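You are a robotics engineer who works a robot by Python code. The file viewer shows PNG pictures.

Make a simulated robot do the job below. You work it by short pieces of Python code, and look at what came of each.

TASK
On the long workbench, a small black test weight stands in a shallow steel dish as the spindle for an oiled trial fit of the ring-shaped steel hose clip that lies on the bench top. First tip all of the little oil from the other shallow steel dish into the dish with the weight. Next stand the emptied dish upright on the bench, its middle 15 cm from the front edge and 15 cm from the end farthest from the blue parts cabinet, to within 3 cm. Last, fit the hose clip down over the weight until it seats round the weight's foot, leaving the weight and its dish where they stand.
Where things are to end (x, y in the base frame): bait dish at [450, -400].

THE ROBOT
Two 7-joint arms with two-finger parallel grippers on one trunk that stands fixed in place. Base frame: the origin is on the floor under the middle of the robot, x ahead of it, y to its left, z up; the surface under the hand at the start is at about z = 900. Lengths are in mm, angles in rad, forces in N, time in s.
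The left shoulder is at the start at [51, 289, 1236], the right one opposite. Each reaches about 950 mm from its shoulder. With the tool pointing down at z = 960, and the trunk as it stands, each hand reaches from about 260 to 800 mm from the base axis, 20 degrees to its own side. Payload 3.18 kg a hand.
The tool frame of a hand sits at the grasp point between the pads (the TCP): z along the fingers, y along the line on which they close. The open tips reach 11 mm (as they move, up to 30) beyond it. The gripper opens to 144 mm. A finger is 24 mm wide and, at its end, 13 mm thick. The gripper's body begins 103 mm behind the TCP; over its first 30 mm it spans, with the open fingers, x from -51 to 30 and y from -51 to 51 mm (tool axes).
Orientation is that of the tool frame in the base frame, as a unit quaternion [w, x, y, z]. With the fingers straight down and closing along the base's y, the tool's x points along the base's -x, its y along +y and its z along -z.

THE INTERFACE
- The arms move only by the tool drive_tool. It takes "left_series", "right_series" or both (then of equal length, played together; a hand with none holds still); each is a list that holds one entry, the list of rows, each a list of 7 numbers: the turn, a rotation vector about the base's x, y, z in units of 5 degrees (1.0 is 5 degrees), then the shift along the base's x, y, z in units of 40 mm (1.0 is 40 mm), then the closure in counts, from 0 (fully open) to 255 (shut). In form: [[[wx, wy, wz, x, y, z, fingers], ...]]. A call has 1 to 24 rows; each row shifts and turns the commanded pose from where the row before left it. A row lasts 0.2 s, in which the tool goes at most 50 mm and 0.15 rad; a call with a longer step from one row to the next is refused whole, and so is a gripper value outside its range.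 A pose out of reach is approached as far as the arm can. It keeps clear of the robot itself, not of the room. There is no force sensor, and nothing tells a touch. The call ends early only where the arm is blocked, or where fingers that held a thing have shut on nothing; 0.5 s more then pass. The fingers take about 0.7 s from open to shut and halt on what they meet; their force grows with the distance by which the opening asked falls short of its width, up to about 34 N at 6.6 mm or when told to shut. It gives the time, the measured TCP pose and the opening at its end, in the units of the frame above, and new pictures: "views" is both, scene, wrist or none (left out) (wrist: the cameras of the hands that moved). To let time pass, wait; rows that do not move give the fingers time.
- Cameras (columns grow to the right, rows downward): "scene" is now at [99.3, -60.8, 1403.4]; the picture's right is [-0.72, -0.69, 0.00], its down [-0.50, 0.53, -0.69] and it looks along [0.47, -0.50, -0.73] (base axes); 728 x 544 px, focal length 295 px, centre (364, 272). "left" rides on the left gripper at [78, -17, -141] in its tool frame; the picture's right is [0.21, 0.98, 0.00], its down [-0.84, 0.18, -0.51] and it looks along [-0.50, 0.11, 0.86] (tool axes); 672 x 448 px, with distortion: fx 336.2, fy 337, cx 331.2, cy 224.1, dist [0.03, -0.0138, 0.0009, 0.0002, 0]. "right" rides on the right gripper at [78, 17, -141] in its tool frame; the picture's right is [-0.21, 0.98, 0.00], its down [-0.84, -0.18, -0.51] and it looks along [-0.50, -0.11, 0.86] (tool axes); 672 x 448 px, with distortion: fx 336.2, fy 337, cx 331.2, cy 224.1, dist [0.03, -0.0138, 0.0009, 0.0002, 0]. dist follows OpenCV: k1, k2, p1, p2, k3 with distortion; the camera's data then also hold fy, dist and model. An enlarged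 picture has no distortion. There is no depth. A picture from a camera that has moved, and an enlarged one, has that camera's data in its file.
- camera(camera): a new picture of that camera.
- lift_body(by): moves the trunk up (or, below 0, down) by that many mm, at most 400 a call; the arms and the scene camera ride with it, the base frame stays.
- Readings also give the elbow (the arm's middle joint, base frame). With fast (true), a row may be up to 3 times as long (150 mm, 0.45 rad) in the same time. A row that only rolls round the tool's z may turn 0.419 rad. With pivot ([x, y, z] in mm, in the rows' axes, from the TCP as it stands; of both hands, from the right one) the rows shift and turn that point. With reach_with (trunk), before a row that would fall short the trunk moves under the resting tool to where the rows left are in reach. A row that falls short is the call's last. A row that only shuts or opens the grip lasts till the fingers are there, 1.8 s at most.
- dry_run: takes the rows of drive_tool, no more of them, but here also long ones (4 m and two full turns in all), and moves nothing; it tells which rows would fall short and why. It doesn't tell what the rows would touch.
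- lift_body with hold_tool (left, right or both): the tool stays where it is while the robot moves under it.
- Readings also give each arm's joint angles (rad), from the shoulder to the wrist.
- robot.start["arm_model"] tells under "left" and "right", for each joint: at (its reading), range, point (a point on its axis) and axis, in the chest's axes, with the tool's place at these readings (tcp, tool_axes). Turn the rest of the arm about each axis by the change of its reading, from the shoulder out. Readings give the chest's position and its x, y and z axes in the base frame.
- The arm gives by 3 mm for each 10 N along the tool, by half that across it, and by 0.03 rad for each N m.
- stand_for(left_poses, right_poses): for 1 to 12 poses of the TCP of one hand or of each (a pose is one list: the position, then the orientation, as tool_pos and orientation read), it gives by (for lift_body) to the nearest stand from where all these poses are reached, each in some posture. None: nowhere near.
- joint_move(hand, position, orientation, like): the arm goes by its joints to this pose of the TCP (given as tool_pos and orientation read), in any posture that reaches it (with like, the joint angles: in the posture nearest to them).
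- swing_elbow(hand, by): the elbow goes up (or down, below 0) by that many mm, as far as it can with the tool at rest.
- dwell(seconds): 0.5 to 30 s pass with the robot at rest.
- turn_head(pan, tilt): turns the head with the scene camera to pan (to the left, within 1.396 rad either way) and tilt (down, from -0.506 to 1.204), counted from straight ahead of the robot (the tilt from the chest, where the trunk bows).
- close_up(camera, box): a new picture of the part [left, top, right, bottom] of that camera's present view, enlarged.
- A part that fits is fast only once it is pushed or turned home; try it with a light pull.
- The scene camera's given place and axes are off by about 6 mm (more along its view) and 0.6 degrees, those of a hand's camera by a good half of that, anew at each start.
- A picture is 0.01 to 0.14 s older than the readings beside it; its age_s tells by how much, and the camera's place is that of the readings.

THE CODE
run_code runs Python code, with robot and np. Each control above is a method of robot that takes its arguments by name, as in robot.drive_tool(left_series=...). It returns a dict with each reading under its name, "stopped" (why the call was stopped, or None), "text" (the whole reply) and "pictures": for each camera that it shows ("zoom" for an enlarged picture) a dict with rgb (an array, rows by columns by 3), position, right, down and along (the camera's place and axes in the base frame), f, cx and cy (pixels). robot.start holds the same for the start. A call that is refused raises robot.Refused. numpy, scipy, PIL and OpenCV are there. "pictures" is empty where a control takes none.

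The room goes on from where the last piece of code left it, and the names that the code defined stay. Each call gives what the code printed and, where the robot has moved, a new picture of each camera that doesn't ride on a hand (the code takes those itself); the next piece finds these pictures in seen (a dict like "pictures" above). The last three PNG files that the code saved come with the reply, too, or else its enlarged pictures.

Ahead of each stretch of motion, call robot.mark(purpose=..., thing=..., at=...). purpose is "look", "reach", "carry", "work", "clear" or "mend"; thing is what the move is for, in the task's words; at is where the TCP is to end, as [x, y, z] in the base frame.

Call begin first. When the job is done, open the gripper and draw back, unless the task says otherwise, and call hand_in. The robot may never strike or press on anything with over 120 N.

Request:
begin()

```text
The code runs in /workdir/runs/start0.
time_s: 0.0
left_tool_pos: [419.8, -19.2, 1264.8]
left_orientation: [0.001, -0.001, 1.0, -0.001]
left_grip_width: 144.3
left_joint angles: [2.182, 0.127, -1.513, 1.497, -1.719, 2.149, -2.445]
left_elbow: [349.4, 303.1, 1443.9]
right_tool_pos: [417.7, -571.5, 1320.8]
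right_orientation: [0.001, 0.002, 1.0, 0.001]
right_grip_width: 143.4
right_joint angles: [-0.054, 2.255, 0.278, 1.424, -1.735, 2.292, 2.368]
right_elbow: [96.9, -566.1, 1472.3]
trunk travel left (down, up): [-315.0, 54.0]
chest position: [29.5, -0.7, 1236.0]
chest axes: [[1.0, 0.0, -0.0043], [0.0, 1.0, 0.0], [0.0043, 0.0, 1.0]]
head pan, tilt: [-0.81, 0.813]
at 0 s; pictures: scene
```

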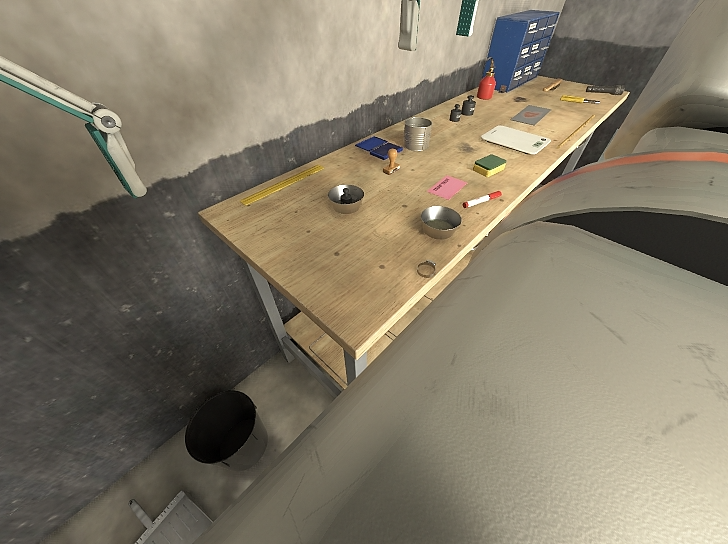

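```python
print(robot.start.keys())
print(robot.start['text'])
print(robot.start['arm_model'])
p=robot.start['pictures']['scene']
print({k:v for k,v in p.items() if k!='rgb'})
from PIL import Image
z1=robot.close_up(camera='scene',box=[300,150,500,300])
print({k:v for k,v in z1['pictures']['zoom'].items() if k!='rgb'})
Image.fromarray(z1['pictures']['zoom']['rgb']).save('z1.png')
for c in ['left','right']:
    r=robot.camera(camera=c)
    Image.fromarray(r['pictures'][c]['rgb']).save(c+'.png')
    print({k:v for k,v in r['pictures'][c].items() if k!='rgb'})
```

```text
dict_keys(['stopped', 'text', 'time_s', 'left_tool_pos', 'left_orientation', 'left_grip_width', 'left_joint angles', 'left_elbow', 'right_tool_pos', 'right_orientation', 'right_grip_width', 'right_joint angles', 'right_elbow', 'trunk travel left (down, up)', 'chest position', 'chest axes', 'head pan, tilt', 'pictures', 'arm_model'])
time_s: 0.0
left_tool_pos: [419.8, -19.2, 1264.8]
left_orientation: [0.001, -0.001, 1.0, -0.001]
left_grip_width: 144.3
left_joint angles: [2.182, 0.127, -1.513, 1.497, -1.719, 2.149, -2.445]
left_elbow: [349.4, 303.1, 1443.9]
right_tool_pos: [417.7, -571.5, 1320.8]
right_orientation: [0.001, 0.002, 1.0, 0.001]
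right_grip_width: 143.4
right_joint angles: [-0.054, 2.255, 0.278, 1.424, -1.735, 2.292, 2.368]
right_elbow: [96.9, -566.1, 1472.3]
trunk travel left (down, up): [-315.0, 54.0]
chest position: [29.5, -0.7, 1236.0]
chest axes: [[1.0, 0.0, -0.0043], [0.0, 1.0, 0.0], [0.0043, 0.0, 1.0]]
head pan, tilt: [-0.81, 0.813]
{'left': {'at': [2.18131, 0.12654, -1.51233, 1.49767, -1.71845, 2.14833, -2.44573], 'range': [[-1.15192, 2.96706], [-0.40143, 2.56563], [-2.56563, 2.56563], [0.03491, 2.51327], [-2.86234, 2.86234], [-2.86234, 2.86234], [-3.00197, 3.00197]], 'point': [[20.0, 215.6, 0.0], [20.0, 288.6, 0.0], [108.8, 302.3, 62.1], [318.1, 303.5, 210.8], [357.1, 204.5, 245.6], [386.6, -19.0, 282.4], [386.8, -19.1, 227.4]], 'axis': [[0.0, -1.0, 0.0], [-0.5733, 0.0, 0.8194], [-0.8128, -0.1262, -0.5687], [0.5783, -0.0579, -0.8137], [-0.1289, 0.9785, -0.1612], [0.5518, 0.6665, 0.5013], [-0.0039, 0.0015, 1.0]], 'slides': [False, False, False, False, False, False, False], 'tcp': [387.6, -19.4, 31.4], 'tool_axes': [[-1.0, -0.002, -0.0039], [-0.002, 1.0, -0.0016], [0.0039, -0.0015, -1.0]]}, 'right': {'at': [-0.05445, 2.25444, 0.27733, 1.42384, -1.73503, 2.29092, 2.36928], 'range': [[-1.15192, 2.96706], [-0.40143, 2.56563], [-2.56563, 2.56563], [0.03491, 2.51327], [-2.86234, 2.86234], [-2.86234, 2.86234], [-3.00197, 3.00197]], 'point': [[20.0, -215.7, 0.0], [20.0, -288.6, 0.0], [23.8, -373.3, 68.9], [62.9, -565.4, 234.6], [163.5, -584.0, 280.2], [384.3, -570.8, 337.4], [384.6, -570.7, 282.4]], 'axis': [[0.0, -1.0, 0.0], [-0.9985, 0.0, 0.0545], [0.0344, -0.7752, 0.6307], [-0.2328, 0.6075, 0.7594], [0.9665, 0.0576, 0.2502], [0.6089, 0.6195, -0.4954], [0.006, 0.0018, -1.0]], 'slides': [False, False, False, False, False, False, False], 'tcp': [385.8, -570.4, 86.4], 'tool_axes': [[-1.0, 0.0026,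 -0.006], [0.0026, 1.0, 0.0018], [0.006, 0.0018, -1.0]]}}
{'position': array([  99.3,  -60.8, 1403.4]), 'right': array([-0.7247, -0.6891,  0.    ]), 'down': array([-0.5006,  0.5265, -0.6871]), 'along': array([ 0.4735, -0.498 , -0.7265]), 'f': 295.4, 'cx': 364.0, 'cy': 272.0, 'age_s': 0.034}
{'position': array([  99.3,  -60.8, 1403.4]), 'right': array([-0.7247, -0.6891,  0.    ]), 'down': array([-0.5006,  0.5265, -0.6871]), 'along': array([ 0.4735, -0.498 , -0.7265]), 'f': 1071.1, 'cx': 233.4, 'cy': 442.5, 'age_s': 0.034}
{'position': array([ 340.4,  -35.4, 1407.8]), 'right': array([-0.2104,  0.9777, -0.0021]), 'down': array([0.8423, 0.1823, 0.5073]), 'along': array([ 0.4963,  0.105 , -0.8618]), 'f': 336.2, 'cx': 331.2, 'cy': 224.1, 'fy': 337.0, 'dist': array([ 0.03  , -0.0138,  0.0009,  0.0002,  0.    ]), 'model': 'radial', 'age_s': 0.045}
{'position': array([ 336. , -553.9, 1462.8]), 'right': array([0.2113, 0.9774, 0.0033]), 'down': array([ 0.8414, -0.1835,  0.5082]), 'along': array([ 0.4973, -0.1046, -0.8612]), 'f': 336.2, 'cx': 331.2, 'cy': 224.1, 'fy': 337.0, 'dist': array([ 0.03  , -0.0138,  0.0009,  0.0002,  0.    ]), 'model': 'radial', 'age_s': 0.023}
at 0 s; pictures: z1.png, left.png, right.png
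```

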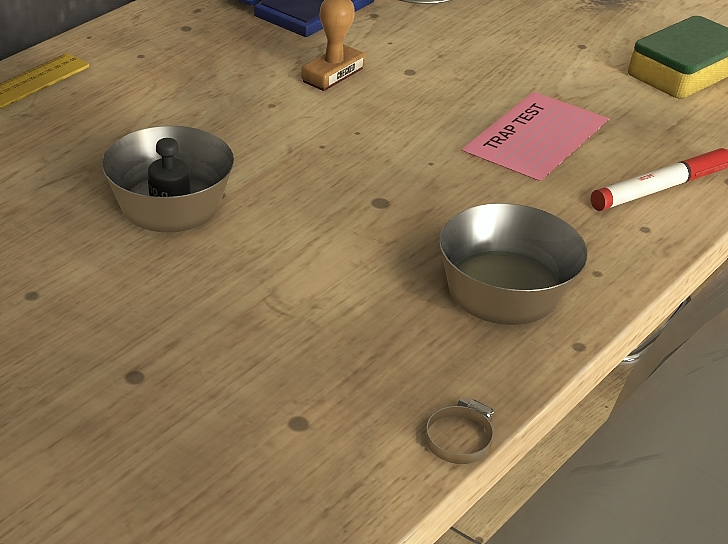

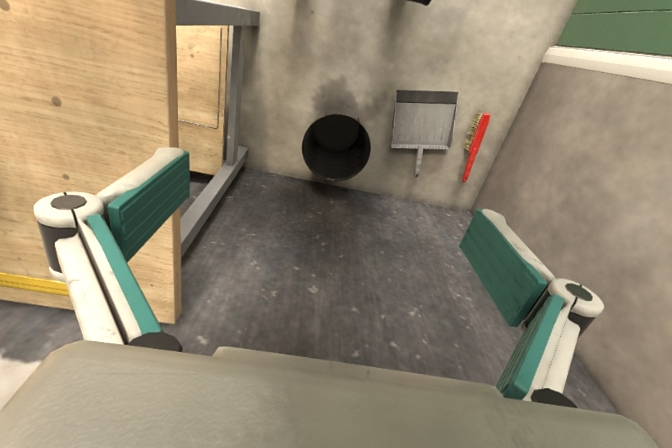

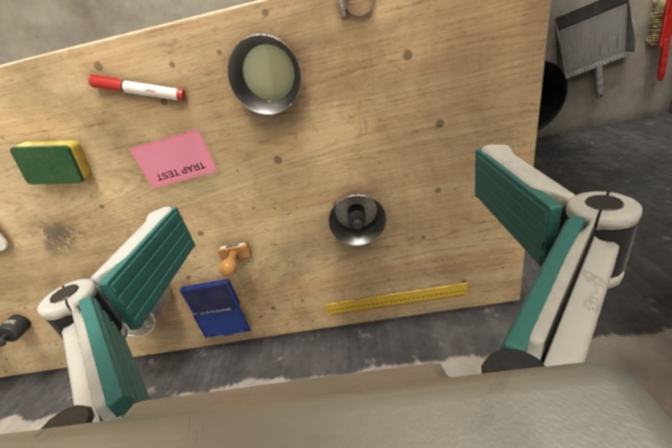

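```python
import cv2
from scipy.spatial.transform import Rotation as Rot
from scipy.optimize import least_squares
np.set_printoptions(precision=2,suppress=True)
def ray(p,u,v):
    if 'dist' in p and p['dist'] is not None:
        K=np.array([[p['f'],0,p['cx']],[0,p.get('fy',p['f']),p['cy']],[0,0,1.]])
        x,y=cv2.undistortPoints(np.array([[[u,v]]],float),K,np.array(p['dist'],float))[0,0]
    else:
        x=(u-p['cx'])/p['f'];y=(v-p['cy'])/p.get('fy',p['f'])
    d=x*np.array(p['right'])+y*np.array(p['down'])+np.array(p['along'])
    return d/np.linalg.norm(d)
def onz(p,u,v,z=900):
    d=ray(p,u,v);o=np.array(p['position']);return o+d*(z-o[2])/d[2]
def proj(p,P):
    P=np.atleast_2d(P)-np.array(p['position'])
    c=np.stack([P@np.array(p['right']),P@np.array(p['down']),P@np.array(p['along'])],1)
    x=c[:,0]/c[:,2];y=c[:,1]/c[:,2]
    if 'dist' in p and p['dist'] is not None:
        k1,k2,p1,p2,k3=p['dist'];r2=x*x+y*y;f=1+k1*r2+k2*r2*r2+k3*r2**3
        x,y=x*f+2*p1*x*y+p2*(r2+2*x*x),y*f+p1*(r2+2*y*y)+2*p2*x*y
    return np.stack([x*p['f']+p['cx'],y*p.get('fy',p['f'])+p['cy']],1)
def tri(obs):
    A=np.zeros((3,3));b=np.zeros(3)
    for p,u,v in obs:
        d=ray(p,u,v);M=np.eye(3)-np.outer(d,d);A+=M;b+=M@np.array(p['position'])
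    X=np.linalg.solve(A,b)
    return X,[np.linalg.norm(np.cross(X-np.array(p['position']),ray(p,u,v))) for p,u,v in obs]
def zoom(cam,box,name=None):
    z=robot.close_up(camera=cam,box=[int(b) for b in box])['pictures']['zoom']
    if name: Image.fromarray(z['rgb']).save(name)
    return z
S0=robot.start['pictures']['scene']
R0=robot.camera(camera='right')['pictures']['right']
L0=robot.camera(camera='left')['pictures']['left']
for n,u,v in [('front corner',356,349),('back corner',198,212),('far front',630,92),('clip',426,270),('oil',441,228),('wt',346,205)]:
    print(n,onz(S0,u,v))
for n,u,v in [('back corner',521,299),('edge',551,0),('front',0,65),('front',250,2),('clip',358,3),('oil',266,72),('wt',357,213)]:
    print(n,onz(R0,u,v))
zs_oil=zoom('scene',[405,190,485,250],'a.png')
zs_w=zoom('scene',[306,170,386,230],'b.png')
zs_c=zoom('scene',[396,245,456,290],'c.png')
```

```text
front corner [ 300.88 -250.96  900.  ]
back corner [ 941.89 -247.51  900.  ]
far front [  305.3  -2414.65   900.  ]
clip [ 325.8  -511.44  900.  ]
oil [ 388.97 -670.57  900.  ]
wt [ 656.11 -568.41  900.  ]
back corner [ 938.5  -251.66  900.  ]
edge [ 374.37 -249.28  900.  ]
front [  284.87 -1048.53   900.  ]
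front [ 287.61 -656.96  900.  ]
clip [ 320.25 -510.5   900.  ]
oil [ 376.62 -662.71  900.  ]
wt [ 647.51 -569.01  900.  ]
at 0 s; pictures: a.png, b.png, c.png
```

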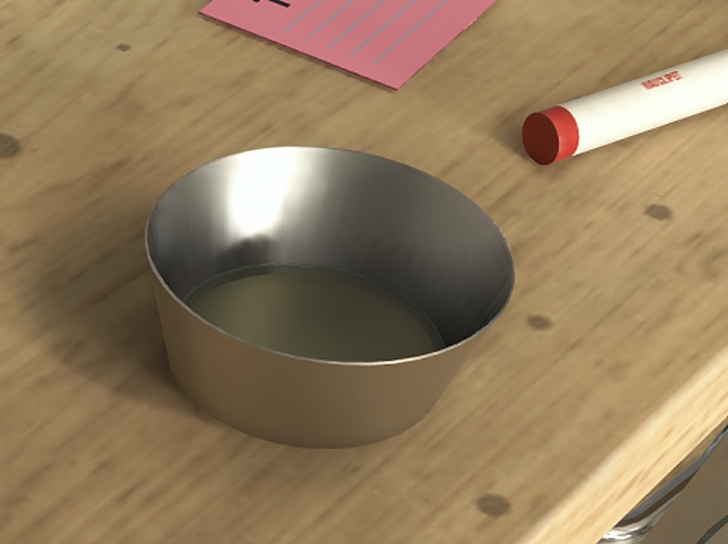

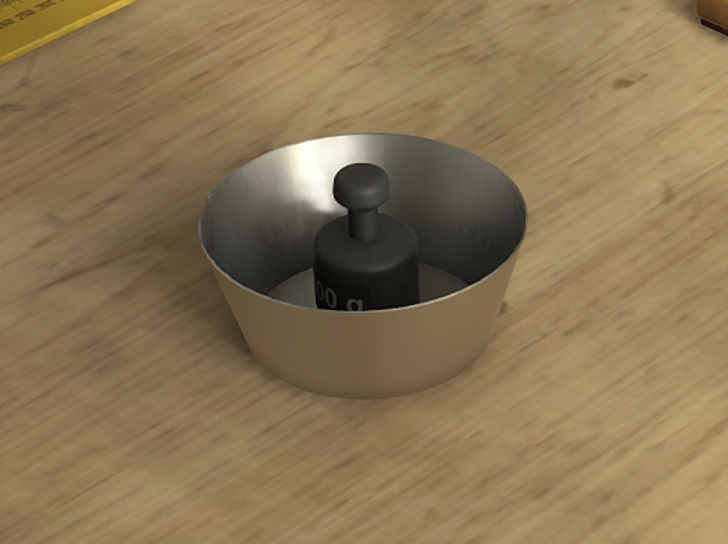

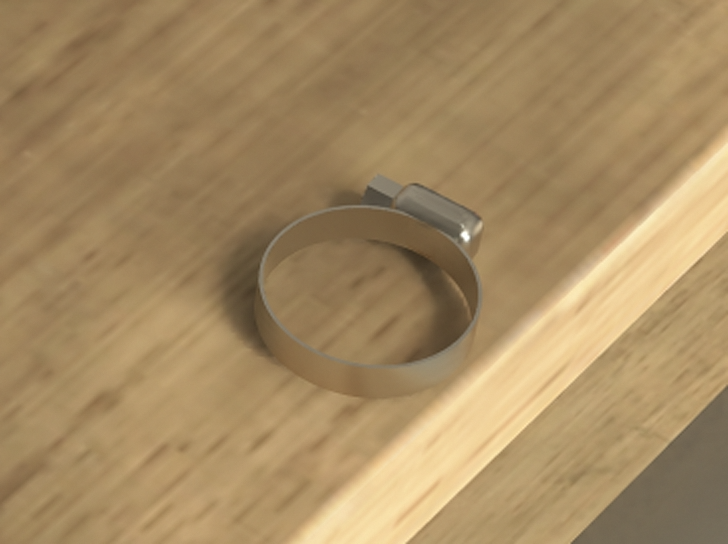

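```python
zr_oil=zoom('right',[200,25,335,125],'a.png')
zr_w=zoom('right',[300,180,412,260],'b.png')
zr_c=zoom('right',[305,0,417,75],'c.png')
for z in (zr_oil,zr_w,zr_c): print({k:v for k,v in z.items() if k!='rgb'},z['rgb'].shape)
```

```text
{'position': array([ 336. , -553.9, 1462.8]), 'right': array([0.21, 0.98, 0.  ]), 'down': array([ 0.84, -0.18,  0.51]), 'along': array([ 0.5 , -0.1 , -0.86]), 'f': 1524.6, 'cx': 623.2, 'cy': 894.1, 'age_s': 0.023} (448, 672, 3)
{'position': array([ 336. , -553.9, 1462.8]), 'right': array([0.21, 0.98, 0.  ]), 'down': array([ 0.84, -0.18,  0.51]), 'along': array([ 0.5 , -0.1 , -0.86]), 'f': 1887.9, 'cx': 197.1, 'cy': 247.1, 'age_s': 0.023} (448, 672, 3)
{'position': array([ 336. , -553.9, 1462.8]), 'right': array([0.21, 0.98, 0.  ]), 'down': array([ 0.84, -0.18,  0.51]), 'along': array([ 0.5 , -0.1 , -0.86]), 'f': 2029.2, 'cx': 157.2, 'cy': 1339.1, 'age_s': 0.023} (448, 672, 3)
at 0 s; pictures: a.png, b.png, c.png
```

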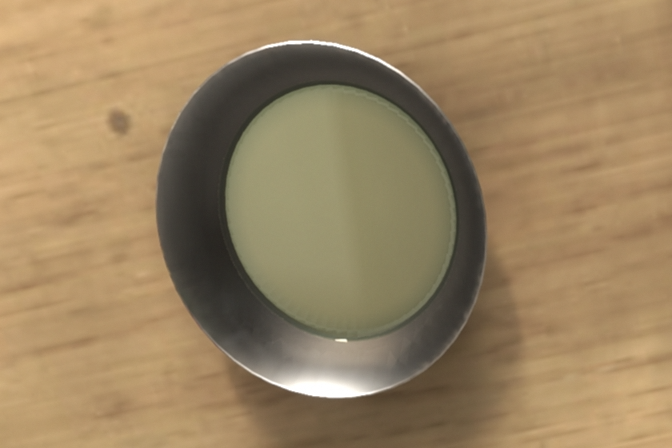

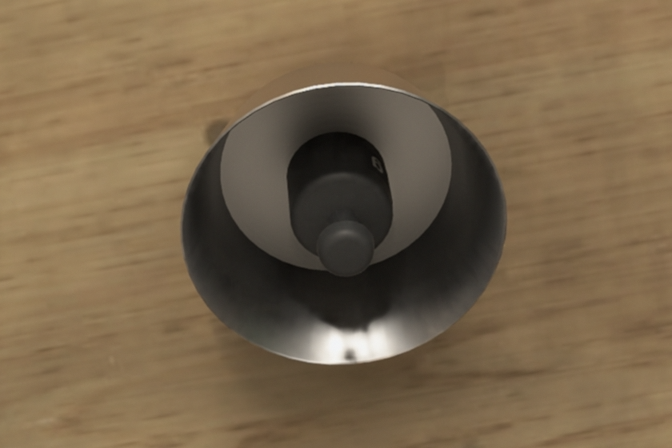

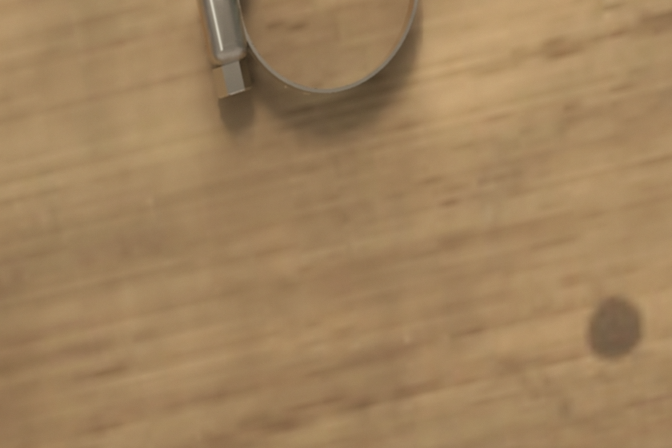

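```python
def circ_on(p,pts,z):
    P=np.array([onz(p,u,v,z)[:2] for u,v in pts])
    r=least_squares(lambda a:np.linalg.norm(P-a[:2],axis=1)-a[2],[*P.mean(0),30])
    return r.x,np.abs(r.fun).max()
def circ_fit(obs,x0):
    def res(a):
        o=[]
        for p,pts in obs:
            P=np.array([onz(p,u,v,a[2])[:2] for u,v in pts]);o+=list(np.linalg.norm(P-a[:2],axis=1)-a[3])
        return np.array(o)
    r=least_squares(res,x0);return r.x,np.abs(r.fun).max()
oil_s=[(146,238),(160,196),(220,156),(295,147),(380,158),(460,193),(514,268),(495,317),(440,351),(365,364),(280,352),(200,317),(160,278)]
oil_r=[(157,200),(175,122),(230,62),(305,41),(385,62),(450,125),(486,225),(470,310),(410,378),(335,398),(260,378),(190,310)]
w_s=[(199,229),(220,184),(280,147),(365,133),(450,146),(510,183),(527,222),(505,266),(440,300),(355,311),(280,302),(220,268)]
w_r=[(182,225),(205,155),(265,103),(350,83),(430,102),(485,152),(507,220),(485,290),(425,343),(340,364),(260,345),(203,296)]
for z in (930,935,940,945):
    print(z,'oil',circ_on(zs_oil,oil_s,z),circ_on(zr_oil,oil_r,z))
    print(z,'w',circ_on(zs_w,w_s,z),circ_on(zr_w,w_r,z))
print(circ_fit([(zs_oil,oil_s),(zr_oil,oil_r)],[380,-660,940,50]))
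print(circ_fit([(zs_w,w_s),(zr_w,w_r)],[650,-570,940,50]))
print('base oil',circ_on(zs_oil,[(178,385),(205,413),(260,438),(325,448),(385,439),(425,415)],900))
print('base w',circ_on(zs_w,[(252,355),(290,385),(360,399),(430,388),(475,362)],900))
print('floor w',circ_on(zr_w,[(221,170),(240,225),(290,263),(400,250),(440,205),(451,160),(440,118),(228,135)],901))
print('oil surface',circ_on(zr_oil,[(226,200),(250,122),(325,85),(405,112),(456,215),(425,300),(345,338),(265,298)],905))
# knots
for s,r in [((380,203),(278,160)),((298,423),(407,55)),((134,377),(439,124)),((31,296),(438,192)),((579,347),(266,12))]:
    print(onz(z1['pictures']['zoom'],*s),onz(R0,*r),tri([(z1['pictures']['zoom'],*s),(R0,*r)]))
clip_s=[(259,280),(275,238),(320,211),(360,206),(420,219),(465,254),(481,298),(466,337),(425,361),(375,367),(320,354),(275,318)]
clip_r=[(241,10),(255,55),(285,82),(325,91),(370,76),(402,42),(416,5)]
for z in (905,909,912): print('clip',z,circ_on(zs_c,clip_s,z),circ_on(zr_c,clip_r,z))
print('clipbase',circ_on(zs_c,[(256,315),(275,355),(320,385),(370,396),(420,391),(460,368)],900))
print('knob',tri([(zs_w,361,180),(zr_w,346,250)]))
```

```text
930 oil (array([ 396.73, -672.29,   53.2 ]), np.float64(0.6643470946591279)) (array([ 379.56, -660.85,   52.79]), np.float64(0.42283606364047444))
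930 w (array([ 663.29, -576.89,   52.92]), np.float64(0.7079482425382722)) (array([ 647.4 , -570.39,   52.77]), np.float64(0.5927387267650701))
935 oil (array([ 393.59, -665.84,   52.64]), np.float64(0.6573303318924602)) (array([ 379.15, -659.85,   52.29]), np.float64(0.41886800742729946))
935 w (array([ 657.34, -571.43,   52.36]), np.float64(0.7004709693511018)) (array([ 644.47, -570.24,   52.28]), np.float64(0.5871762387098087))
940 oil (array([ 390.45, -659.38,   52.08]), np.float64(0.6503135690900024)) (array([ 378.74, -658.84,   51.79]), np.float64(0.41489995106863375))
940 w (array([ 651.38, -565.98,   51.8 ]), np.float64(0.692993695897762)) (array([ 641.55, -570.08,   51.78]), np.float64(0.5816137507907371))
945 oil (array([ 387.31, -652.92,   51.52]), np.float64(0.6432968064613434)) (array([ 378.33, -657.84,   51.3 ]), np.float64(0.41093189493355453))
945 w (array([ 645.42, -560.53,   51.24]), np.float64(0.685516422462598)) (array([ 638.63, -569.93,   51.29]), np.float64(0.5760512627352128))
(array([ 382.93, -655.31,  944.96,   51.77]), np.float64(5.567568838562693))
(array([ 645.63, -567.43,  940.98,   51.85]), np.float64(5.359749741319966))
base oil (array([ 390.58, -659.22,   40.79]), np.float64(0.33829442979192237))
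base w (array([ 651.59, -566.11,   40.66]), np.float64(0.0794066407996965))
floor w (array([ 641.01, -569.99,   38.87]), np.float64(0.41604674517968476))
oil surface (array([ 378.75, -658.49,   38.72]), np.float64(0.8551234122128406))
[ 526.59 -684.75  900.  ] [ 514.56 -685.57  900.  ] (array([ 518.69, -682.63,  902.81]), [np.float64(5.4284849946362765), np.float64(5.4284849946363725)])
[ 408.75 -447.98  900.  ] [ 399.2  -449.97  900.  ] (array([ 403.1 , -448.04,  901.82]), [np.float64(4.611860801525426), np.float64(4.611860801525392)])
[ 519.51 -403.7   900.  ] [ 511.92 -408.23  900.  ] (array([ 516.21, -405.58,  898.44]), [np.float64(4.103667400254369), np.float64(4.103667400254393)])
[ 639.62 -410.82  900.  ] [ 635.98 -416.15  900.  ] (array([ 640.66, -413.78,  896.02]), [np.float64(2.5074950065664185), np.float64(2.5074950065663097)])
[ 314.44 -641.42  900.  ] [ 303.33 -638.87  900.  ] (array([ 307.71, -635.82,  907.03]), [np.float64(4.411682792915039), np.float64(4.411682792915058)])
clip 905 (array([ 325.39, -511.63,   21.6 ]), np.float64(0.4455543847707766)) (array([ 314.65, -507.46,   20.65]), np.float64(0.4322119694811306))
clip 909 (array([ 323.57, -508.01,   21.43]), np.float64(0.4419785068044213)) (array([ 314.81, -507.79,   20.5 ]), np.float64(0.4291125648863421))
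clip 912 (array([ 322.21, -505.3 ,   21.3 ]), np.float64(0.4392965983728203)) (array([ 314.92, -508.04,   20.39]), np.float64(0.4267880113476039))
clipbase (array([ 323.49, -508.44,   21.23]), np.float64(0.17483754512977612))
knob (array([ 647.54, -568.21,  951.61]), [np.float64(5.102068051227244), np.float64(5.102068051227192)])
at 0 s; pictures: none, as the robot has not moved
```

```python
def Rq(q): return Rot.from_quat([q[1],q[2],q[3],q[0]]).as_matrix()
def qR(R):
    q=Rot.from_matrix(R).as_quat();return [float(q[3]),float(q[0]),float(q[1]),float(q[2])]
st=robot.start
def totool(p,r,hand='right'):
    R=Rq(r[hand+'_orientation']);t=np.array(r[hand+'_tool_pos'])
    q=dict(p);q['position']=R.T@(np.array(p['position'])-t)
    for k in('right','down','along'):q[k]=R.T@np.array(p[k])
    return q
def onax(p,u,v,ax,val):
    d=ray(p,u,v);o=np.array(p['position']);return o+d*(val-o[ax])/d[ax]
T0=totool(R0,st)
print({k:v for k,v in T0.items() if k!='rgb'})
for u,v in [(476,151),(475,192),(540,262),(551,208)]: print('pad+',onax(T0,u,v,1,71.7))
for u,v in [(177,208),(194,243),(136,329),(107,287)]: print('pad-',onax(T0,u,v,1,-71.7))
zf=zoom('scene',[0,40,220,205],'a.png')
zf2=zoom('scene',[380,0,500,90],'b.png')
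zf3=zoom('right',[440,120,672,280],'c.png')
```

```text
{'position': array([  81.49,   17.56, -142.13]), 'right': array([-0.21,  0.98, -0.  ]), 'down': array([-0.84, -0.18, -0.51]), 'along': array([-0.5 , -0.1 ,  0.86]), 'f': 336.2, 'cx': 331.2, 'cy': 224.1, 'fy': 337.0, 'dist': array([ 0.03, -0.01,  0.  ,  0.  ,  0.  ]), 'model': 'radial', 'age_s': 0.023}
pad+ [19.73 71.7   6.75]
pad+ [-1.52 71.7   7.63]
pad+ [  0.13  71.7  -50.78]
pad+ [ 22.01  71.7  -52.86]
pad- [ 22.02 -71.7    3.85]
pad- [  1.48 -71.7    3.37]
pad- [  2.79 -71.7  -54.72]
pad- [ 22.81 -71.7  -54.4 ]
at 0 s; pictures: a.png, b.png, c.png
```

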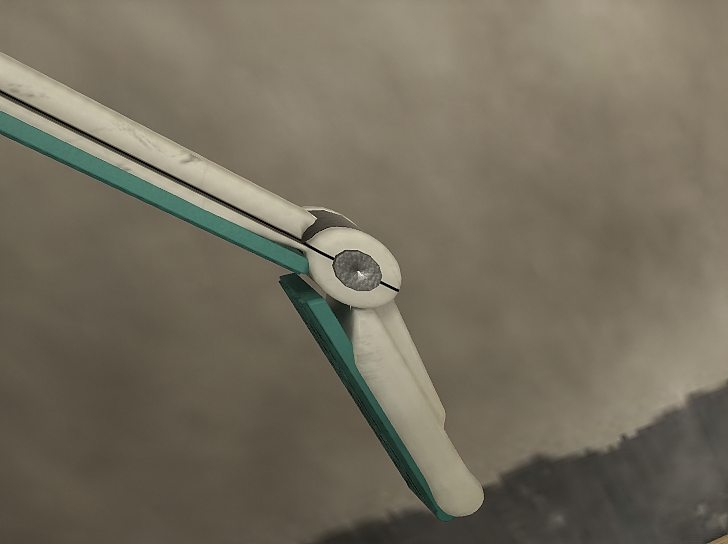

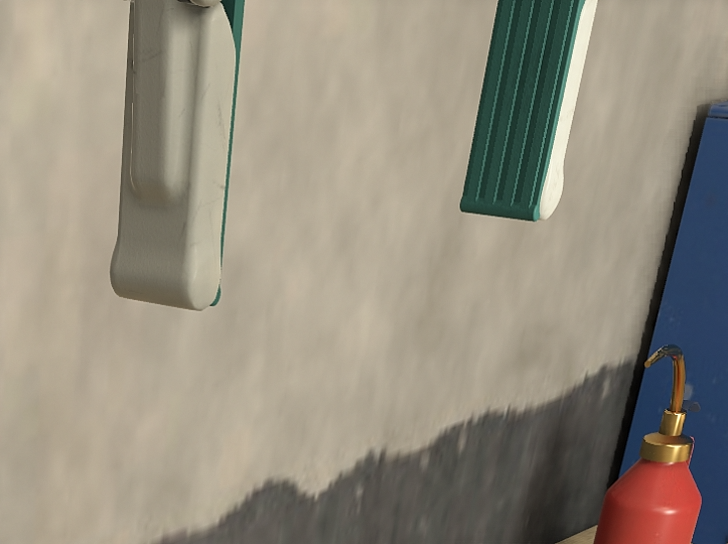

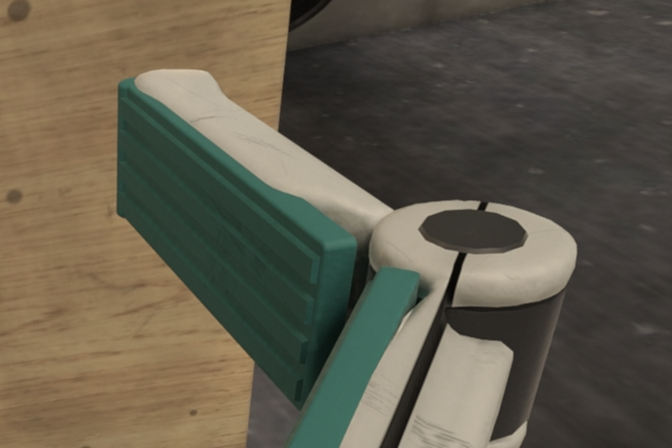

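```python
TL=totool(L0,st,'left')
print({k:v for k,v in TL.items() if k in('position','right','down','along')})
for u,v in [(478,210),(460,245),(513,325),(541,284)]: print('Lpad+',onax(TL,u,v,1,72))
for u,v in [(188,153),(189,195),(128,260),(121,207)]: print('Lpad-',onax(TL,u,v,1,-72))
Tz=totool(zf3,st)
for u,v in [(119,84),(118,214),(300,406),(324,246)]: print('pad+',onax(Tz,u,v,1,71.7))
Ts=totool(zf2,st)
print('scene pad-',onax(Ts,460,210,1,-71.7),onax(Ts,535,220,1,-71.7))
print(tri([(Ts,535,220),(T0,177,208)]),tri([(Ts,460,210),(T0,194,243)]))
print(tri([(Ts,219,303),(Tz,119,84)]))
print(R0['position'],R0['right'],R0['along'])
r=robot.camera(camera='right');print(r['text']); print(r['pictures']['right']['position'])
```

```text
{'position': array([  79.15,  -16.33, -143.13]), 'right': array([ 0.21,  0.98, -0.  ]), 'down': array([-0.84,  0.18, -0.51]), 'along': array([-0.49,  0.11,  0.86])}
Lpad+ [16.83 72.    6.1 ]
Lpad+ [-5.11 72.    6.77]
Lpad+ [ -2.78  72.   -50.9 ]
Lpad+ [ 17.87  72.   -50.93]
Lpad- [ 13.91 -72.    12.61]
Lpad- [ -9.14 -72.    13.8 ]
Lpad- [ -6.36 -72.   -45.42]
Lpad- [ 15.62 -72.   -46.04]
pad+ [20.12 71.7   7.  ]
pad+ [-3.76 71.7   7.17]
pad+ [ -0.59  71.7  -51.69]
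pad+ [ 21.76  71.7  -52.34]
scene pad- [-15.43 -71.7    6.83] [  8.77 -71.7    6.69]
(array([ 15.63, -71.01,   6.62]), [np.float64(5.744421983181563), np.float64(5.744421983181567)]) (array([ -7.6 , -71.85,   7.65]), [np.float64(6.972438455865838), np.float64(6.972438455865899)])
(array([14.47, 75.61,  9.54]), [np.float64(4.833735076555627), np.float64(4.833735076555633)])
[ 336.  -553.9 1462.8] [0.21 0.98 0.  ] [ 0.5  -0.1  -0.86]
taken
[ 336.  -553.9 1462.8]
at 0 s; pictures: none, as the robot has not moved
```

```python
D=np.deg2rad
RD=np.diag([-1.,1,-1])
def Rz(a):return Rot.from_euler('z',D(a)).as_matrix()
def Ry(a):return Rot.from_euler('y',D(a)).as_matrix()
def RH(yaw,pitch):return Rz(yaw)@Ry(pitch)@RD
cmd={'p':np.array(st['right_tool_pos'],float),'R':Rq(st['right_orientation']),'g':0}
def mkrows(poses,start=None):
    p,R=(cmd['p'],cmd['R']) if start is None else start
    rows=[]
    for P,Q,g in poses:
        w=Rot.from_matrix(Q@R.T).as_rotvec()
        rows.append([*map(float,w/D(5)),*map(float,(np.array(P)-p)/40),float(g)]);p,R=np.array(P,float),Q
    return rows
AM=st['arm_model']['right']
def fk(q,r):
    R=np.eye(3);t=np.zeros(3);pts=[]
    for i in range(7):
        a=np.array(AM['axis'][i]);a=a/np.linalg.norm(a);c=np.array(AM['point'][i])
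        pts.append(R@c+t)
        Q=Rot.from_rotvec(a*(q[i]-AM['at'][i])).as_matrix()
        t=t+R@(c-Q@c);R=R@Q
    C=np.array(r['chest axes']).T;c0=np.array(r['chest position'])
    return C@(R@np.array(AM['tcp'])+t)+c0,C@R@np.array(AM['tool_axes']).T,[C@x+c0 for x in pts]
lo,hi=np.array(AM['range']).T
def ik(P,Q,q0,r):
    def f(q):
        p,R,_=fk(q,r)
        return np.r_[(p-P),300*Rot.from_matrix(R@Q.T).as_rotvec(),3*(q-q0)]
    s=least_squares(f,np.clip(q0,lo+.01,hi-.01),bounds=(lo,hi));return s.x,np.linalg.norm(s.fun[:6])
def slerp(A,B,s):return Rot.from_rotvec(Rot.from_matrix(B@A.T).as_rotvec()*s).as_matrix()@A
def trace(poses,r):
    q=np.array(r['right_joint angles']);p,R=cmd['p'],cmd['R']
    for P,Q,g in poses:
        for s in np.linspace(0,1,9)[1:]:
            q,e=ik(p+(np.array(P)-p)*s,slerp(R,Q,s),q,r)
        p,R=np.array(P,float),Q
        print(np.round(P),q,round(e,1),'elbow',np.round(fk(q,r)[2][3]))
OIL=np.array([389.,-659,940]);W=np.array([651.,-568,940])
for yaw,p0 in[(45,40),(60,40)]:
    d=Rz(yaw)@np.array([-1.,0,0])
    seq=[(OIL+[0,0,70],RH(yaw,p0),0),(OIL,RH(yaw,p0),0),(OIL+[0,0,60],RH(yaw,p0),0),(W-d*85+[0,0,60],RH(yaw,p0),0),(W-d*65+[0,0,70],RH(yaw,p0-55),0),(W-d*15+[0,0,70],RH(yaw,p0-108),0),(W-d*85+[0,0,80],RH(yaw,p0),0),([450,-400,1000],RH(yaw,p0),0),([450,-400,940],RH(yaw,p0),0),([450,-400,1020],RH(yaw,p0),0),([324,-508,1000],RH(90,0),0),([324,-508,932],RH(90,0),0),([324,-508,1010],RH(90,0),0),([651,-568,1010],RH(90,0),0),([651,-568,932],RH(90,0),0)]
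    print(yaw,p0);trace(seq,st)
    print(robot.dry_run(right_series=[mkrows(seq)])['text'])
for n,u,v in [('stamp',235,250),('marker',185,95),('pad',230,283),('card',217,170)]:print(n,onz(R0,u,v,905)+[9,0,0])
```

```text
45 40
[ 389. -659. 1010.] [-0.71  2.23  0.16  1.65 -2.    1.89  2.07] 0.0 elbow [ 222. -574. 1387.]
[ 389. -659.  940.] [-0.92  2.2   0.25  1.61 -2.    1.77  2.19] 0.0 elbow [ 244. -579. 1345.]
[ 389. -659. 1000.] [-0.74  2.23  0.17  1.65 -2.    1.87  2.09] 0.0 elbow [ 225. -575. 1381.]
[ 711. -508. 1000.] [-1.15  2.57  0.71  1.09 -1.93  1.91  2.  ] 129.4 elbow [ 349. -470. 1342.]
[ 697. -522. 1010.] [-1.13  2.48  0.46  0.85 -0.86  1.31  1.76] 0.0 elbow [ 331. -501. 1335.]
[ 662. -557. 1010.] [-1.15  2.13  0.23  1.06  0.39  1.22  0.69] 0.3 elbow [ 245. -593. 1289.]
[ 711. -508. 1020.] [-1.15  2.57  0.75  1.06 -1.99  1.98  1.95] 125.5 elbow [ 349. -470. 1343.]
[ 450 -400 1000] [-1.14  2.51  0.82  1.67 -2.    2.22  2.39] 0.0 elbow [ 338. -486. 1343.]
[ 450 -400  940] [-1.15  2.57  0.67  1.68 -1.82  1.92  2.55] 11.6 elbow [ 348. -471. 1341.]
[ 450 -400 1020] [-1.03  2.57  0.7   1.68 -1.86  2.13  2.4 ] 0.0 elbow [ 334. -471. 1376.]
[ 324 -508 1000] [-0.64  1.33  0.82  2.28 -2.45  2.28  1.28] 0.0 elbow [  28. -648. 1172.]
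[ 324 -508  932] [-0.64  1.28  0.63  2.26 -2.49  2.08  1.37] 0.0 elbow [  16. -643. 1150.]
[ 324 -508 1010] [-0.64  1.34  0.84  2.27 -2.44  2.32  1.26] 0.0 elbow [  30. -649. 1175.]
[ 651 -568 1010] [-1.15  2.44  0.59  0.85 -1.31  1.56  1.01] 0.2 elbow [ 325. -510. 1329.]
[ 651 -568  932] [-1.15  2.57  0.18  0.95 -0.79  1.2   1.02] 11.2 elbow [ 344. -483. 1332.]
right hand would fall short: row 4, 5, 7, 8, 9, 15 (row 4: joint 1, 2 at its end (1 is at the shoulder); short by 183.0 mm and 0.0 rad; another posture of the arm reaches the last pose; with reach_with the robot looks for a place from which the rows are in reach)
60 40
[ 389. -659. 1010.] [-0.61  2.2   0.11  1.82 -2.13  1.8   2.03] 0.0 elbow [ 200. -582. 1395.]
[ 389. -659.  940.] [-0.83  2.17  0.19  1.78 -2.16  1.7   2.15] 0.0 elbow [ 225. -587. 1354.]
[ 389. -659. 1000.] [-0.64  2.19  0.12  1.81 -2.13  1.79  2.05] 0.0 elbow [ 203. -583. 1390.]
[ 694. -494. 1000.] [-1.15  2.57  0.74  1.19 -2.04  1.87  1.89] 98.5 elbow [ 349. -470. 1342.]
[ 684. -512. 1010.] [-1.15  2.47  0.52  0.85 -0.92  1.4   1.48] 0.0 elbow [ 329. -505. 1331.]
[ 658. -555. 1010.] [-1.15  2.28  0.    0.95  0.38  1.57  0.49] 33.6 elbow [ 279. -566. 1303.]
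[ 694. -494. 1020.] [-1.15  2.57  0.78  1.16 -2.09  1.94  1.83] 94.0 elbow [ 349. -469. 1343.]
[ 450 -400 1000] [-1.13  2.5   0.85  1.8  -2.14  2.21  2.28] 0.0 elbow [ 335. -489. 1345.]
[ 450 -400  940] [-1.15  2.57  0.7   1.79 -1.98  1.92  2.46] 8.1 elbow [ 349. -471. 1341.]
[ 450 -400 1020] [-1.01  2.56  0.72  1.81 -1.97  2.09  2.31] 0.0 elbow [ 330. -471. 1384.]
[ 324 -508 1000] [-0.65  1.33  0.82  2.28 -2.45  2.28  1.28] 0.0 elbow [  27. -648. 1172.]
[ 324 -508  932] [-0.64  1.28  0.63  2.26 -2.48  2.08  1.37] 0.0 elbow [  16. -643. 1150.]
[ 324 -508 1010] [-0.64  1.34  0.85  2.27 -2.44  2.31  1.26] 0.0 elbow [  30. -649. 1175.]
[ 651 -568 1010] [-1.15  2.44  0.59  0.85 -1.31  1.56  1.01] 0.2 elbow [ 325. -510. 1329.]
[ 651 -568  932] [-1.15  2.57  0.18  0.95 -0.79  1.2   1.02] 11.2 elbow [ 344. -483. 1332.]
right hand would fall short: row 4, 5, 6, 7, 8, 9, 15 (row 4: joint 1, 2 at its end (1 is at the shoulder); short by 137.0 mm and 0.0 rad; another posture of the arm reaches the last pose; with reach_with the robot looks for a place from which the rows are in reach)
stamp [ 684.76 -823.33  905.  ]
marker [ 390.39 -795.13  905.  ]
pad [ 763.39 -863.69  905.  ]
card [ 517.05 -793.94  905.  ]
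at 0 s; pictures: scene
```

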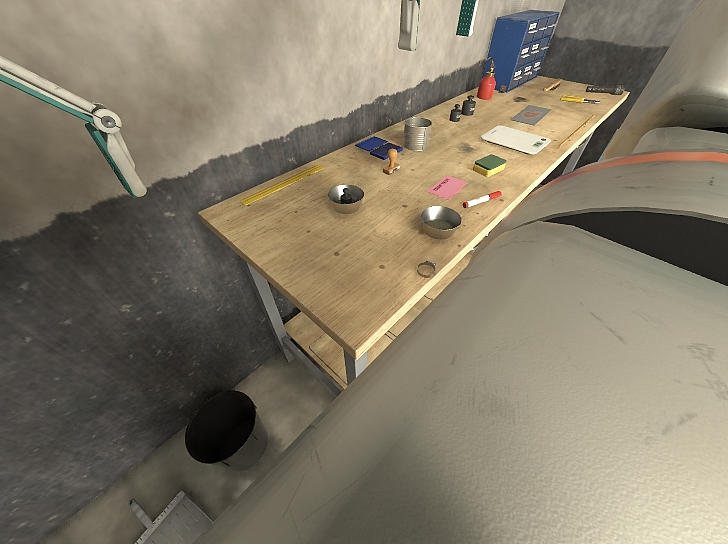

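```python
def mkseq(yaw,sg,p0,th=108):
    d=Rz(yaw)@np.array([-1.*sg,0,0])
    H=lambda t:RH(yaw,sg*(p0-t))
    return [(OIL+[0,0,70],H(0),0),(OIL,H(0),0),(OIL+[0,0,60],H(0),0),(W-d*85+[0,0,60],H(0),0),(W-d*62+[0,0,70],H(55),0),(W-d*15+[0,0,70],H(th),0),(W-d*62+[0,0,90],H(55),0),([450,-400,1000],H(0),0),([450,-400,940],H(0),0),([450,-400,1020],H(0),0),([324,-508,1000],RH(90,0),0),([324,-508,932],RH(90,0),0),([324,-508,1010],RH(90,0),0),([651,-568,1010],RH(90,0),0),([651,-568,932],RH(90,0),0)]
def trace2(poses,r,q=None,verbose=False,first=None):
    q=np.array(r['right_joint angles']) if q is None else q
    p,R=(cmd['p'],cmd['R']) if first is None else first
    es=[];qs=[q]
    for P,Q,g in poses:
        for s in np.linspace(0,1,5)[1:]:
            q,e=ik(p+(np.array(P)-p)*s,slerp(R,Q,s),q,r);qs.append(q)
        p,R=np.array(P,float),Q;es.append(e)
        if verbose:print(np.round(P),q,round(e,1),'elbow',np.round(fk(q,r)[2][3]))
    qs=np.array(qs)
    return np.round(es).astype(int),np.minimum(qs-lo,hi-qs).min(0),np.abs(np.diff(qs,axis=0)).sum()
import time
t=time.time()
for dz in(0,-120):
  r=dict(st);r['chest position']=np.array(st['chest position'])+[0,0,dz]
  for yaw,sg,p0 in[(60,-1,40),(75,-1,40),(90,-1,35),(75,1,35),(90,1,35),(105,1,35)]:
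    print(dz,yaw,sg,p0,*trace2(mkseq(yaw,sg,p0),r))
    if time.time()-t>100:break
print(time.time()-t)
for a in [(60,-1,40),(75,-1,40),(90,-1,35),(90,1,35)]:
    print(a,robot.dry_run(right_series=[mkrows(mkseq(*a))])['text'])
```

```text
0 60 -1 40 [  0   0   0   0   0  20  28 227 217 229 274 268 274  29  28] [1.1  0.31 0.   0.   0.01 0.   0.63] 31.247732295709334
0 75 -1 40 [ 0  0  0 34  0  0  0  0  0  0  0  0  0  0  0] [1.1  0.31 0.3  0.14 0.   0.55 0.63] 33.00274485980121
0 90 -1 35 [ 0  0  0 66  0  0  0  0  0  0  0  0  0  0  0] [1.1  0.31 0.15 0.14 0.   0.34 0.63] 31.719017156959914
0 75 1 35 [ 0  0  0 52  0 80  0  0  0  0  0  0  0  0 11] [0.   0.   1.82 0.23 0.56 0.57 0.57] 36.7365441564263
0 90 1 35 [  0   0   0  15   1 116   0   0   0   0   0   0   0   0  11] [0.   0.   1.78 0.21 0.39 0.57 0.63] 37.78495044320724
0 105 1 35 [  0   0   0   0   4 150   0   0   0   0   0   0   0   0  11] [0.   0.   1.79 0.19 0.26 0.57 0.63] 38.54881953789312
-120 60 -1 40 [  0   0   0   0   0  10  15 230 231   0   0   0   0   0   0] [0.61 0.31 0.01 0.   0.   0.   0.63] 39.448010014748974
-120 75 -1 40 [ 0  0  0 37  0  0  0  0  0  0  0  0  0  0  0] [1.03 0.31 0.2  0.14 0.   0.23 0.63] 34.24104243937104
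-120 90 -1 35 [ 0  0  0 74  0 22  0  0  0  0  0  0  0  0  0] [0.   0.   1.14 0.26 0.   0.21 0.63] 35.39881157296993
-120 75 1 35 [ 0  0  0 34  0 44  0  0  0  0  0  0  0  0  0] [0.   0.   1.5  0.26 0.45 0.46 0.63] 37.32280093819006
-120 90 1 35 [ 0  0  0  0  0 84  0  0  0  0  0  0  0  0  0] [0.   0.   1.42 0.26 0.54 0.48 0.63] 38.26166700470632
-120 105 1 35 [  0   0   0   0   0 122   0   0   0   0   0   0   0   0   0] [0.   0.   1.78 0.26 0.49 0.21 0.63] 37.2930945629517
16.406583309173584
(60, -1, 40) right hand would fall short: row 6, 7 (row 6: the arm is stretched; short by 12.0 mm and 0.244 rad; another posture of the arm reaches the last pose; with reach_with the robot looks for a place from which the rows are in reach)
(75, -1, 40) right hand would fall short: row 4, 5 (row 4: the arm is stretched; short by 64.0 mm and 0.0 rad; another posture of the arm reaches the last pose; with reach_with the robot looks for a place from which the rows are in reach)
(90, -1, 35) right hand would fall short: row 4, 5 (row 4: the arm is stretched; short by 117.0 mm and 0.0 rad; another posture of the arm reaches the last pose; with reach_with the robot looks for a place from which the rows are in reach)
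(90, 1, 35) right hand would fall short: row 4, 6, 7 (row 4: joint 1, 2 at its end (1 is at the shoulder); short by 16.0 mm and 0.0 rad; another posture of the arm reaches the last pose; with reach_with the robot looks for a place from which the rows are in reach)
at 0 s; pictures: scene
```

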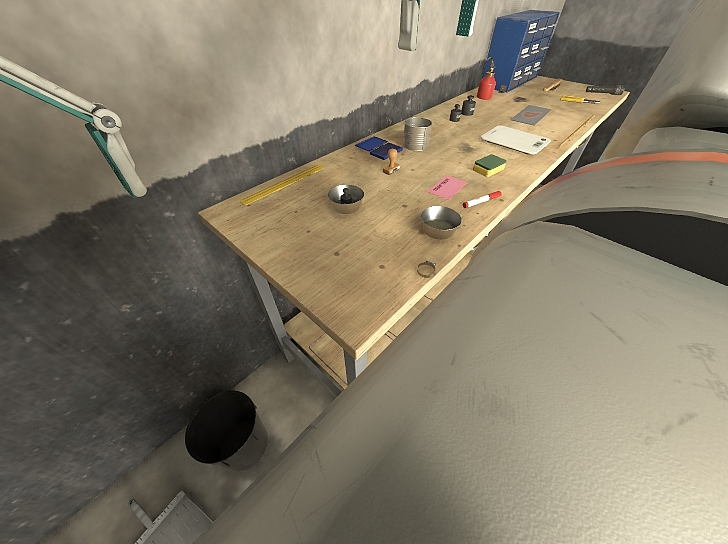

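```python
def dirv(a):return np.array([np.cos(D(a)),np.sin(D(a)),0.])
def pourpose(lip,da,th,phi,pg,off=np.zeros(3)):
    # lip: world point; da: pour direction; th: tilt; off: rim centre in tool frame
    d=dirv(da);Q=Rot.from_rotvec(np.cross([0,0,1.],d)*D(th)).as_matrix()
    R=Q@RH(da-phi,pg);c=np.array(lip)-Q@d*52
    return c-R@off,R
def mkseq2(yg,pg,phi,da,yp,th=108):
    L=W+28*dirv(da+90);d=dirv(da)
    PP=lambda l,t:(*pourpose(l,da,t,phi,pg),0)
    G=RH(yg,pg);F=RH(yp,pg);T=np.array([450,-400,940.])
    return [(OIL-80*G[:,2],G,0),(OIL,G,0),(OIL+[0,0,60],G,0),PP(L-d*30+[0,0,70],10),PP(L-d*8+[0,0,40],50),PP(L+[0,0,25],80),PP(L+[0,0,25],th),PP(L-d*8+[0,0,60],50),(T+[0,0,60],F,0),(T,F,0),(T-80*F[:,2],F,0),([324,-508,1000],RH(90,0),0),([324,-508,932],RH(90,0),0),([324,-508,1010],RH(90,0),0),([651,-568,1010],RH(90,0),0),([651,-568,932],RH(90,0),0)]
for a in [(30,-40,30,70,40),(10,-40,30,70,40),(10,-40,30,80,50),(20,-40,20,80,50),(10,-40,30,90,50),(20,-40,0,80,50)]:
    s=mkseq2(*a)
    print(a,*trace2(s,st,verbose=a in[(10,-40,30,80,50)]))
    print(robot.dry_run(right_series=[mkrows(s)])['text'])
```

```text
(30, -40, 30, 70, 40) [0 0 0 0 0 0 0 0 0 0 0 0 0 0 0 0] [1.1  0.31 0.12 0.22 0.   0.57 0.25] 32.68646814569537
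every row is in reach
(10, -40, 30, 70, 40) [0 0 0 0 0 0 0 0 0 0 0 0 0 0 0 0] [1.1  0.31 0.12 0.22 0.   0.57 0.25] 33.53711103147364
every row is in reach
[ 338. -668. 1001.] [ 1.34  2.2  -1.6   2.01 -1.37  0.79  2.35] 0.0 elbow [-133. -603. 1279.]
[ 389. -659.  940.] [ 1.33  2.01 -1.73  1.94 -1.43  0.6   2.5 ] 0.0 elbow [ -76. -631. 1263.]
[ 389. -659. 1000.] [ 1.31  2.07 -1.56  1.97 -1.45  0.77  2.5 ] 0.0 elbow [ -91. -624. 1275.]
[ 609. -643. 1019.] [ 1.48  1.26 -1.44  1.03 -1.6   1.53  1.5 ] 0.1 elbow [ 191. -626. 1227.]
[ 616. -604. 1020.] [ 1.67  1.17 -1.65  1.5  -2.41  1.68  1.97] 0.0 elbow [ 219. -613. 1249.]
[ 622. -572. 1016.] [ 1.79  0.92 -2.01  1.59 -2.86  1.99  2.09] 0.0 elbow [ 290. -561. 1274.]
[ 626. -547. 1014.] [ 1.87  0.5  -2.53  1.49 -2.86  2.12  2.23] 0.0 elbow [ 370. -449. 1307.]
[ 616. -604. 1040.] [ 1.96  1.14 -2.01  1.5  -2.25  1.58  2.03] 0.0 elbow [ 218. -609. 1290.]
[ 450. -400. 1000.] [ 1.91  1.7  -2.01  2.18 -1.62  1.02  2.36] 0.0 elbow [  36. -654. 1217.]
[ 450. -400.  940.] [ 1.83  1.66 -2.13  2.14 -1.6   0.81  2.36] 0.0 elbow [  47. -654. 1218.]
[ 417. -439. 1001.] [ 1.88  1.84 -1.95  2.17 -1.58  1.13  2.18] 0.0 elbow [ -13. -648. 1204.]
[ 324 -508 1000] [ 1.7   1.74 -1.63  2.28 -2.21  2.    1.45] 0.0 elbow [  20. -653. 1230.]
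[ 324 -508  932] [ 1.63  1.73 -1.79  2.26 -2.22  1.74  1.58] 0.0 elbow [  23. -654. 1228.]
[ 324 -508 1010] [ 1.71  1.74 -1.61  2.27 -2.21  2.03  1.43] 0.0 elbow [  21. -654. 1231.]
[ 651 -568 1010] [ 1.65  0.84 -1.66  0.85 -2.14  1.93  0.95] 0.1 elbow [ 315. -540. 1254.]
[ 651 -568  932] [ 1.5   0.83 -1.6   0.84 -2.1   1.78  1.02] 0.0 elbow [ 316. -538. 1215.]
(10, -40, 30, 80, 50) [0 0 0 0 0 0 0 0 0 0 0 0 0 0 0 0] [0.99 0.31 0.03 0.24 0.   0.57 0.35] 33.45244362523499
every row is in reach
(20, -40, 20, 80, 50) [0 0 0 0 0 0 0 0 0 0 0 0 0 0 0 0] [1.07 0.31 0.13 0.24 0.   0.57 0.48] 34.240154214728015
every row is in reach
(10, -40, 30, 90, 50) [ 0  0  0  0  0  0 21  0  0  0  0  0  0  0  0  0] [0.91 0.31 0.   0.24 0.   0.57 0.35] 35.96253998961744
right hand would fall short: row 7 (row 7: joint 3, 5 at its end (1 is at the shoulder); short by 6.0 mm and 0.122 rad; another posture of the arm reaches the last pose; with reach_with the robot looks for a place from which the rows are in reach)
(20, -40, 0, 80, 50) [ 0  0  0 13  0  0  0  0  0  0  0  0  0  0  0  0] [1.1  0.31 0.16 0.15 0.12 0.56 0.48] 38.51830346552727
right hand would fall short: row 4 (row 4: the arm is stretched; short by 13.0 mm and 0.052 rad; another posture of the arm reaches the last pose; with reach_with the robot looks for a place from which the rows are in reach)
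at 0 s; pictures: scene
```

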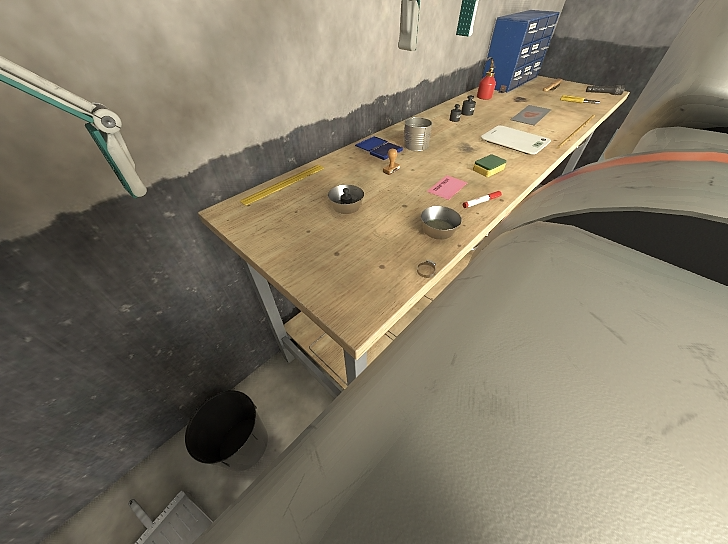

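```python
print(robot.dry_run(right_series=[mkrows(mkseq2(40,-40,30,70,40,120))])['text'])
LOG=[]
def send(poses,views='wrist'):
    rows=mkrows(poses)
    kw={} if views is None else {'views':views}
    r=robot.drive_tool(right_series=[rows],**kw)
    cmd['p'],cmd['R'],cmd['g']=np.array(poses[-1][0],float),poses[-1][1],poses[-1][2]
    e=np.array(r['right_tool_pos'])-cmd['p'];er=np.rad2deg(Rot.from_matrix(Rq(r['right_orientation'])@cmd['R'].T).as_rotvec())
    print('t',r['time_s'],'stopped',r['stopped'],'pos',r['right_tool_pos'],'err',e,er,'w',r['right_grip_width'],'q',r['right_joint angles'],'elbow',r['right_elbow'],'chest',r['chest position'])
    LOG.append((dict(cmd),r));return r
def ease(n):
    s=np.arange(1,n+1)/n;return s*s*(3-2*s)
def bez(ctrl,s):
    c=[np.array(x,float) for x in ctrl]
    while len(c)>1:c=[a+(b-a)*s for a,b in zip(c[:-1],c[1:])]
    return c[0]
def seg(P,Q,n,g=None,via=(),start=None):
    p,R,g0=(cmd['p'],cmd['R'],cmd['g']) if start is None else start
    g=g0 if g is None else g
    return [(bez([p,*via,P],s),slerp(R,Q,s),g0+(g-g0)*s) for s in ease(n)]
def show(r,cam='right',name='w.png'):
    Image.fromarray(r['pictures'][cam]['rgb']).save(name);return r['pictures'][cam]
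G=RH(40,-40)
pre=OIL-70*G[:,2]
ps=seg(pre,G,12)
dr=robot.dry_run(right_series=[mkrows(ps)])['text'];print(dr)
if 'every row' in dr:
    robot.mark(purpose='reach',thing='steel dish with the oil',at=OIL.tolist())
    r1=send(ps);R1=show(r1)
    print(r1['text'])
```

```text
right hand would fall short: row 7 (row 7: joint 3, 5 at its end (1 is at the shoulder); short by 2.0 mm and 0.052 rad; another posture of the arm reaches the last pose; with reach_with the robot looks for a place from which the rows are in reach)
every row is in reach
t 3.1 stopped None pos [352.9, -687.3, 994.3] err [-1.63  0.62  0.68] [ 0.    0.05 -0.03] w 143.4 q [1.244, 1.976, -1.536, 1.59, -1.075, 1.25, 1.415] elbow [-57.7, -636.2, 1273.6] chest [32.0, -1.3, 1235.8]
time_s: 3.1
left_tool_pos: [419.9, -19.1, 1264.8]
left_orientation: [0.001, -0.001, 1.0, -0.001]
left_grip_width: 144.3
left_joint angles: [2.183, 0.126, -1.511, 1.496, -1.717, 2.15, -2.447]
left_elbow: [351.5, 305.8, 1445.9]
right_tool_pos: [352.9, -687.3, 994.3]
right_orientation: [0.321, -0.321, 0.883, 0.117]
right_grip_width: 143.4
right_joint angles: [1.244, 1.976, -1.536, 1.59, -1.075, 1.25, 1.415]
right_elbow: [-57.7, -636.2, 1273.6]
right joints allow a turn about the tool's z of: [3.142, -4.363]
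trunk travel left (down, up): [-315.0, 54.0]
chest position: [32.0, -1.3, 1235.8]
chest axes: [[1.0, -0.0001, -0.0048], [0.0001, 1.0, 0.0], [0.0048, 0.0, 1.0]]
head pan, tilt: [-0.81, 0.813]
at 3 s; pictures: scene, w.png
```

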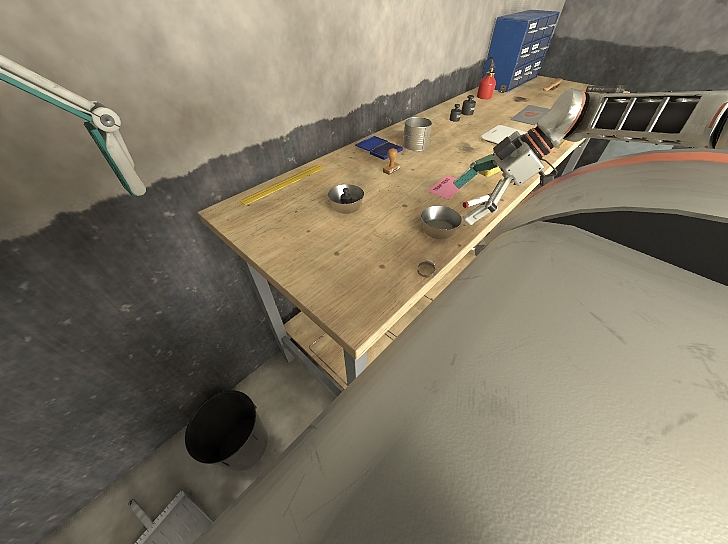

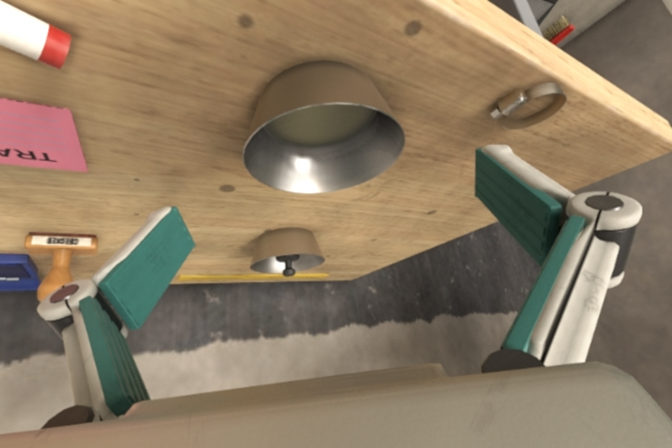

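```python
z1_oil=zoom('right',[215,50,440,200],'a.png')
z1_w=zoom('right',[232,215,344,290],'b.png')
z1_c=zoom('right',[472,68,584,143],'c.png')
print(totool(R1,r1)['position'], totool(R1,{'right_orientation':qR(cmd['R']),'right_tool_pos':cmd['p']})['position'])
print(fk(r1['right_joint angles'],r1)[0],fk(st['right_joint angles'],st)[0])
print(seen['scene']['position'])
```

```text
[  78.24   15.9  -141.89] [  78.36   17.48 -143.  ]
[ 354.   -688.61  995.29] [ 415.54 -570.68 1321.22]
[  99.5  -60.9 1402.4]
at 3 s; pictures: a.png, b.png, c.png
```

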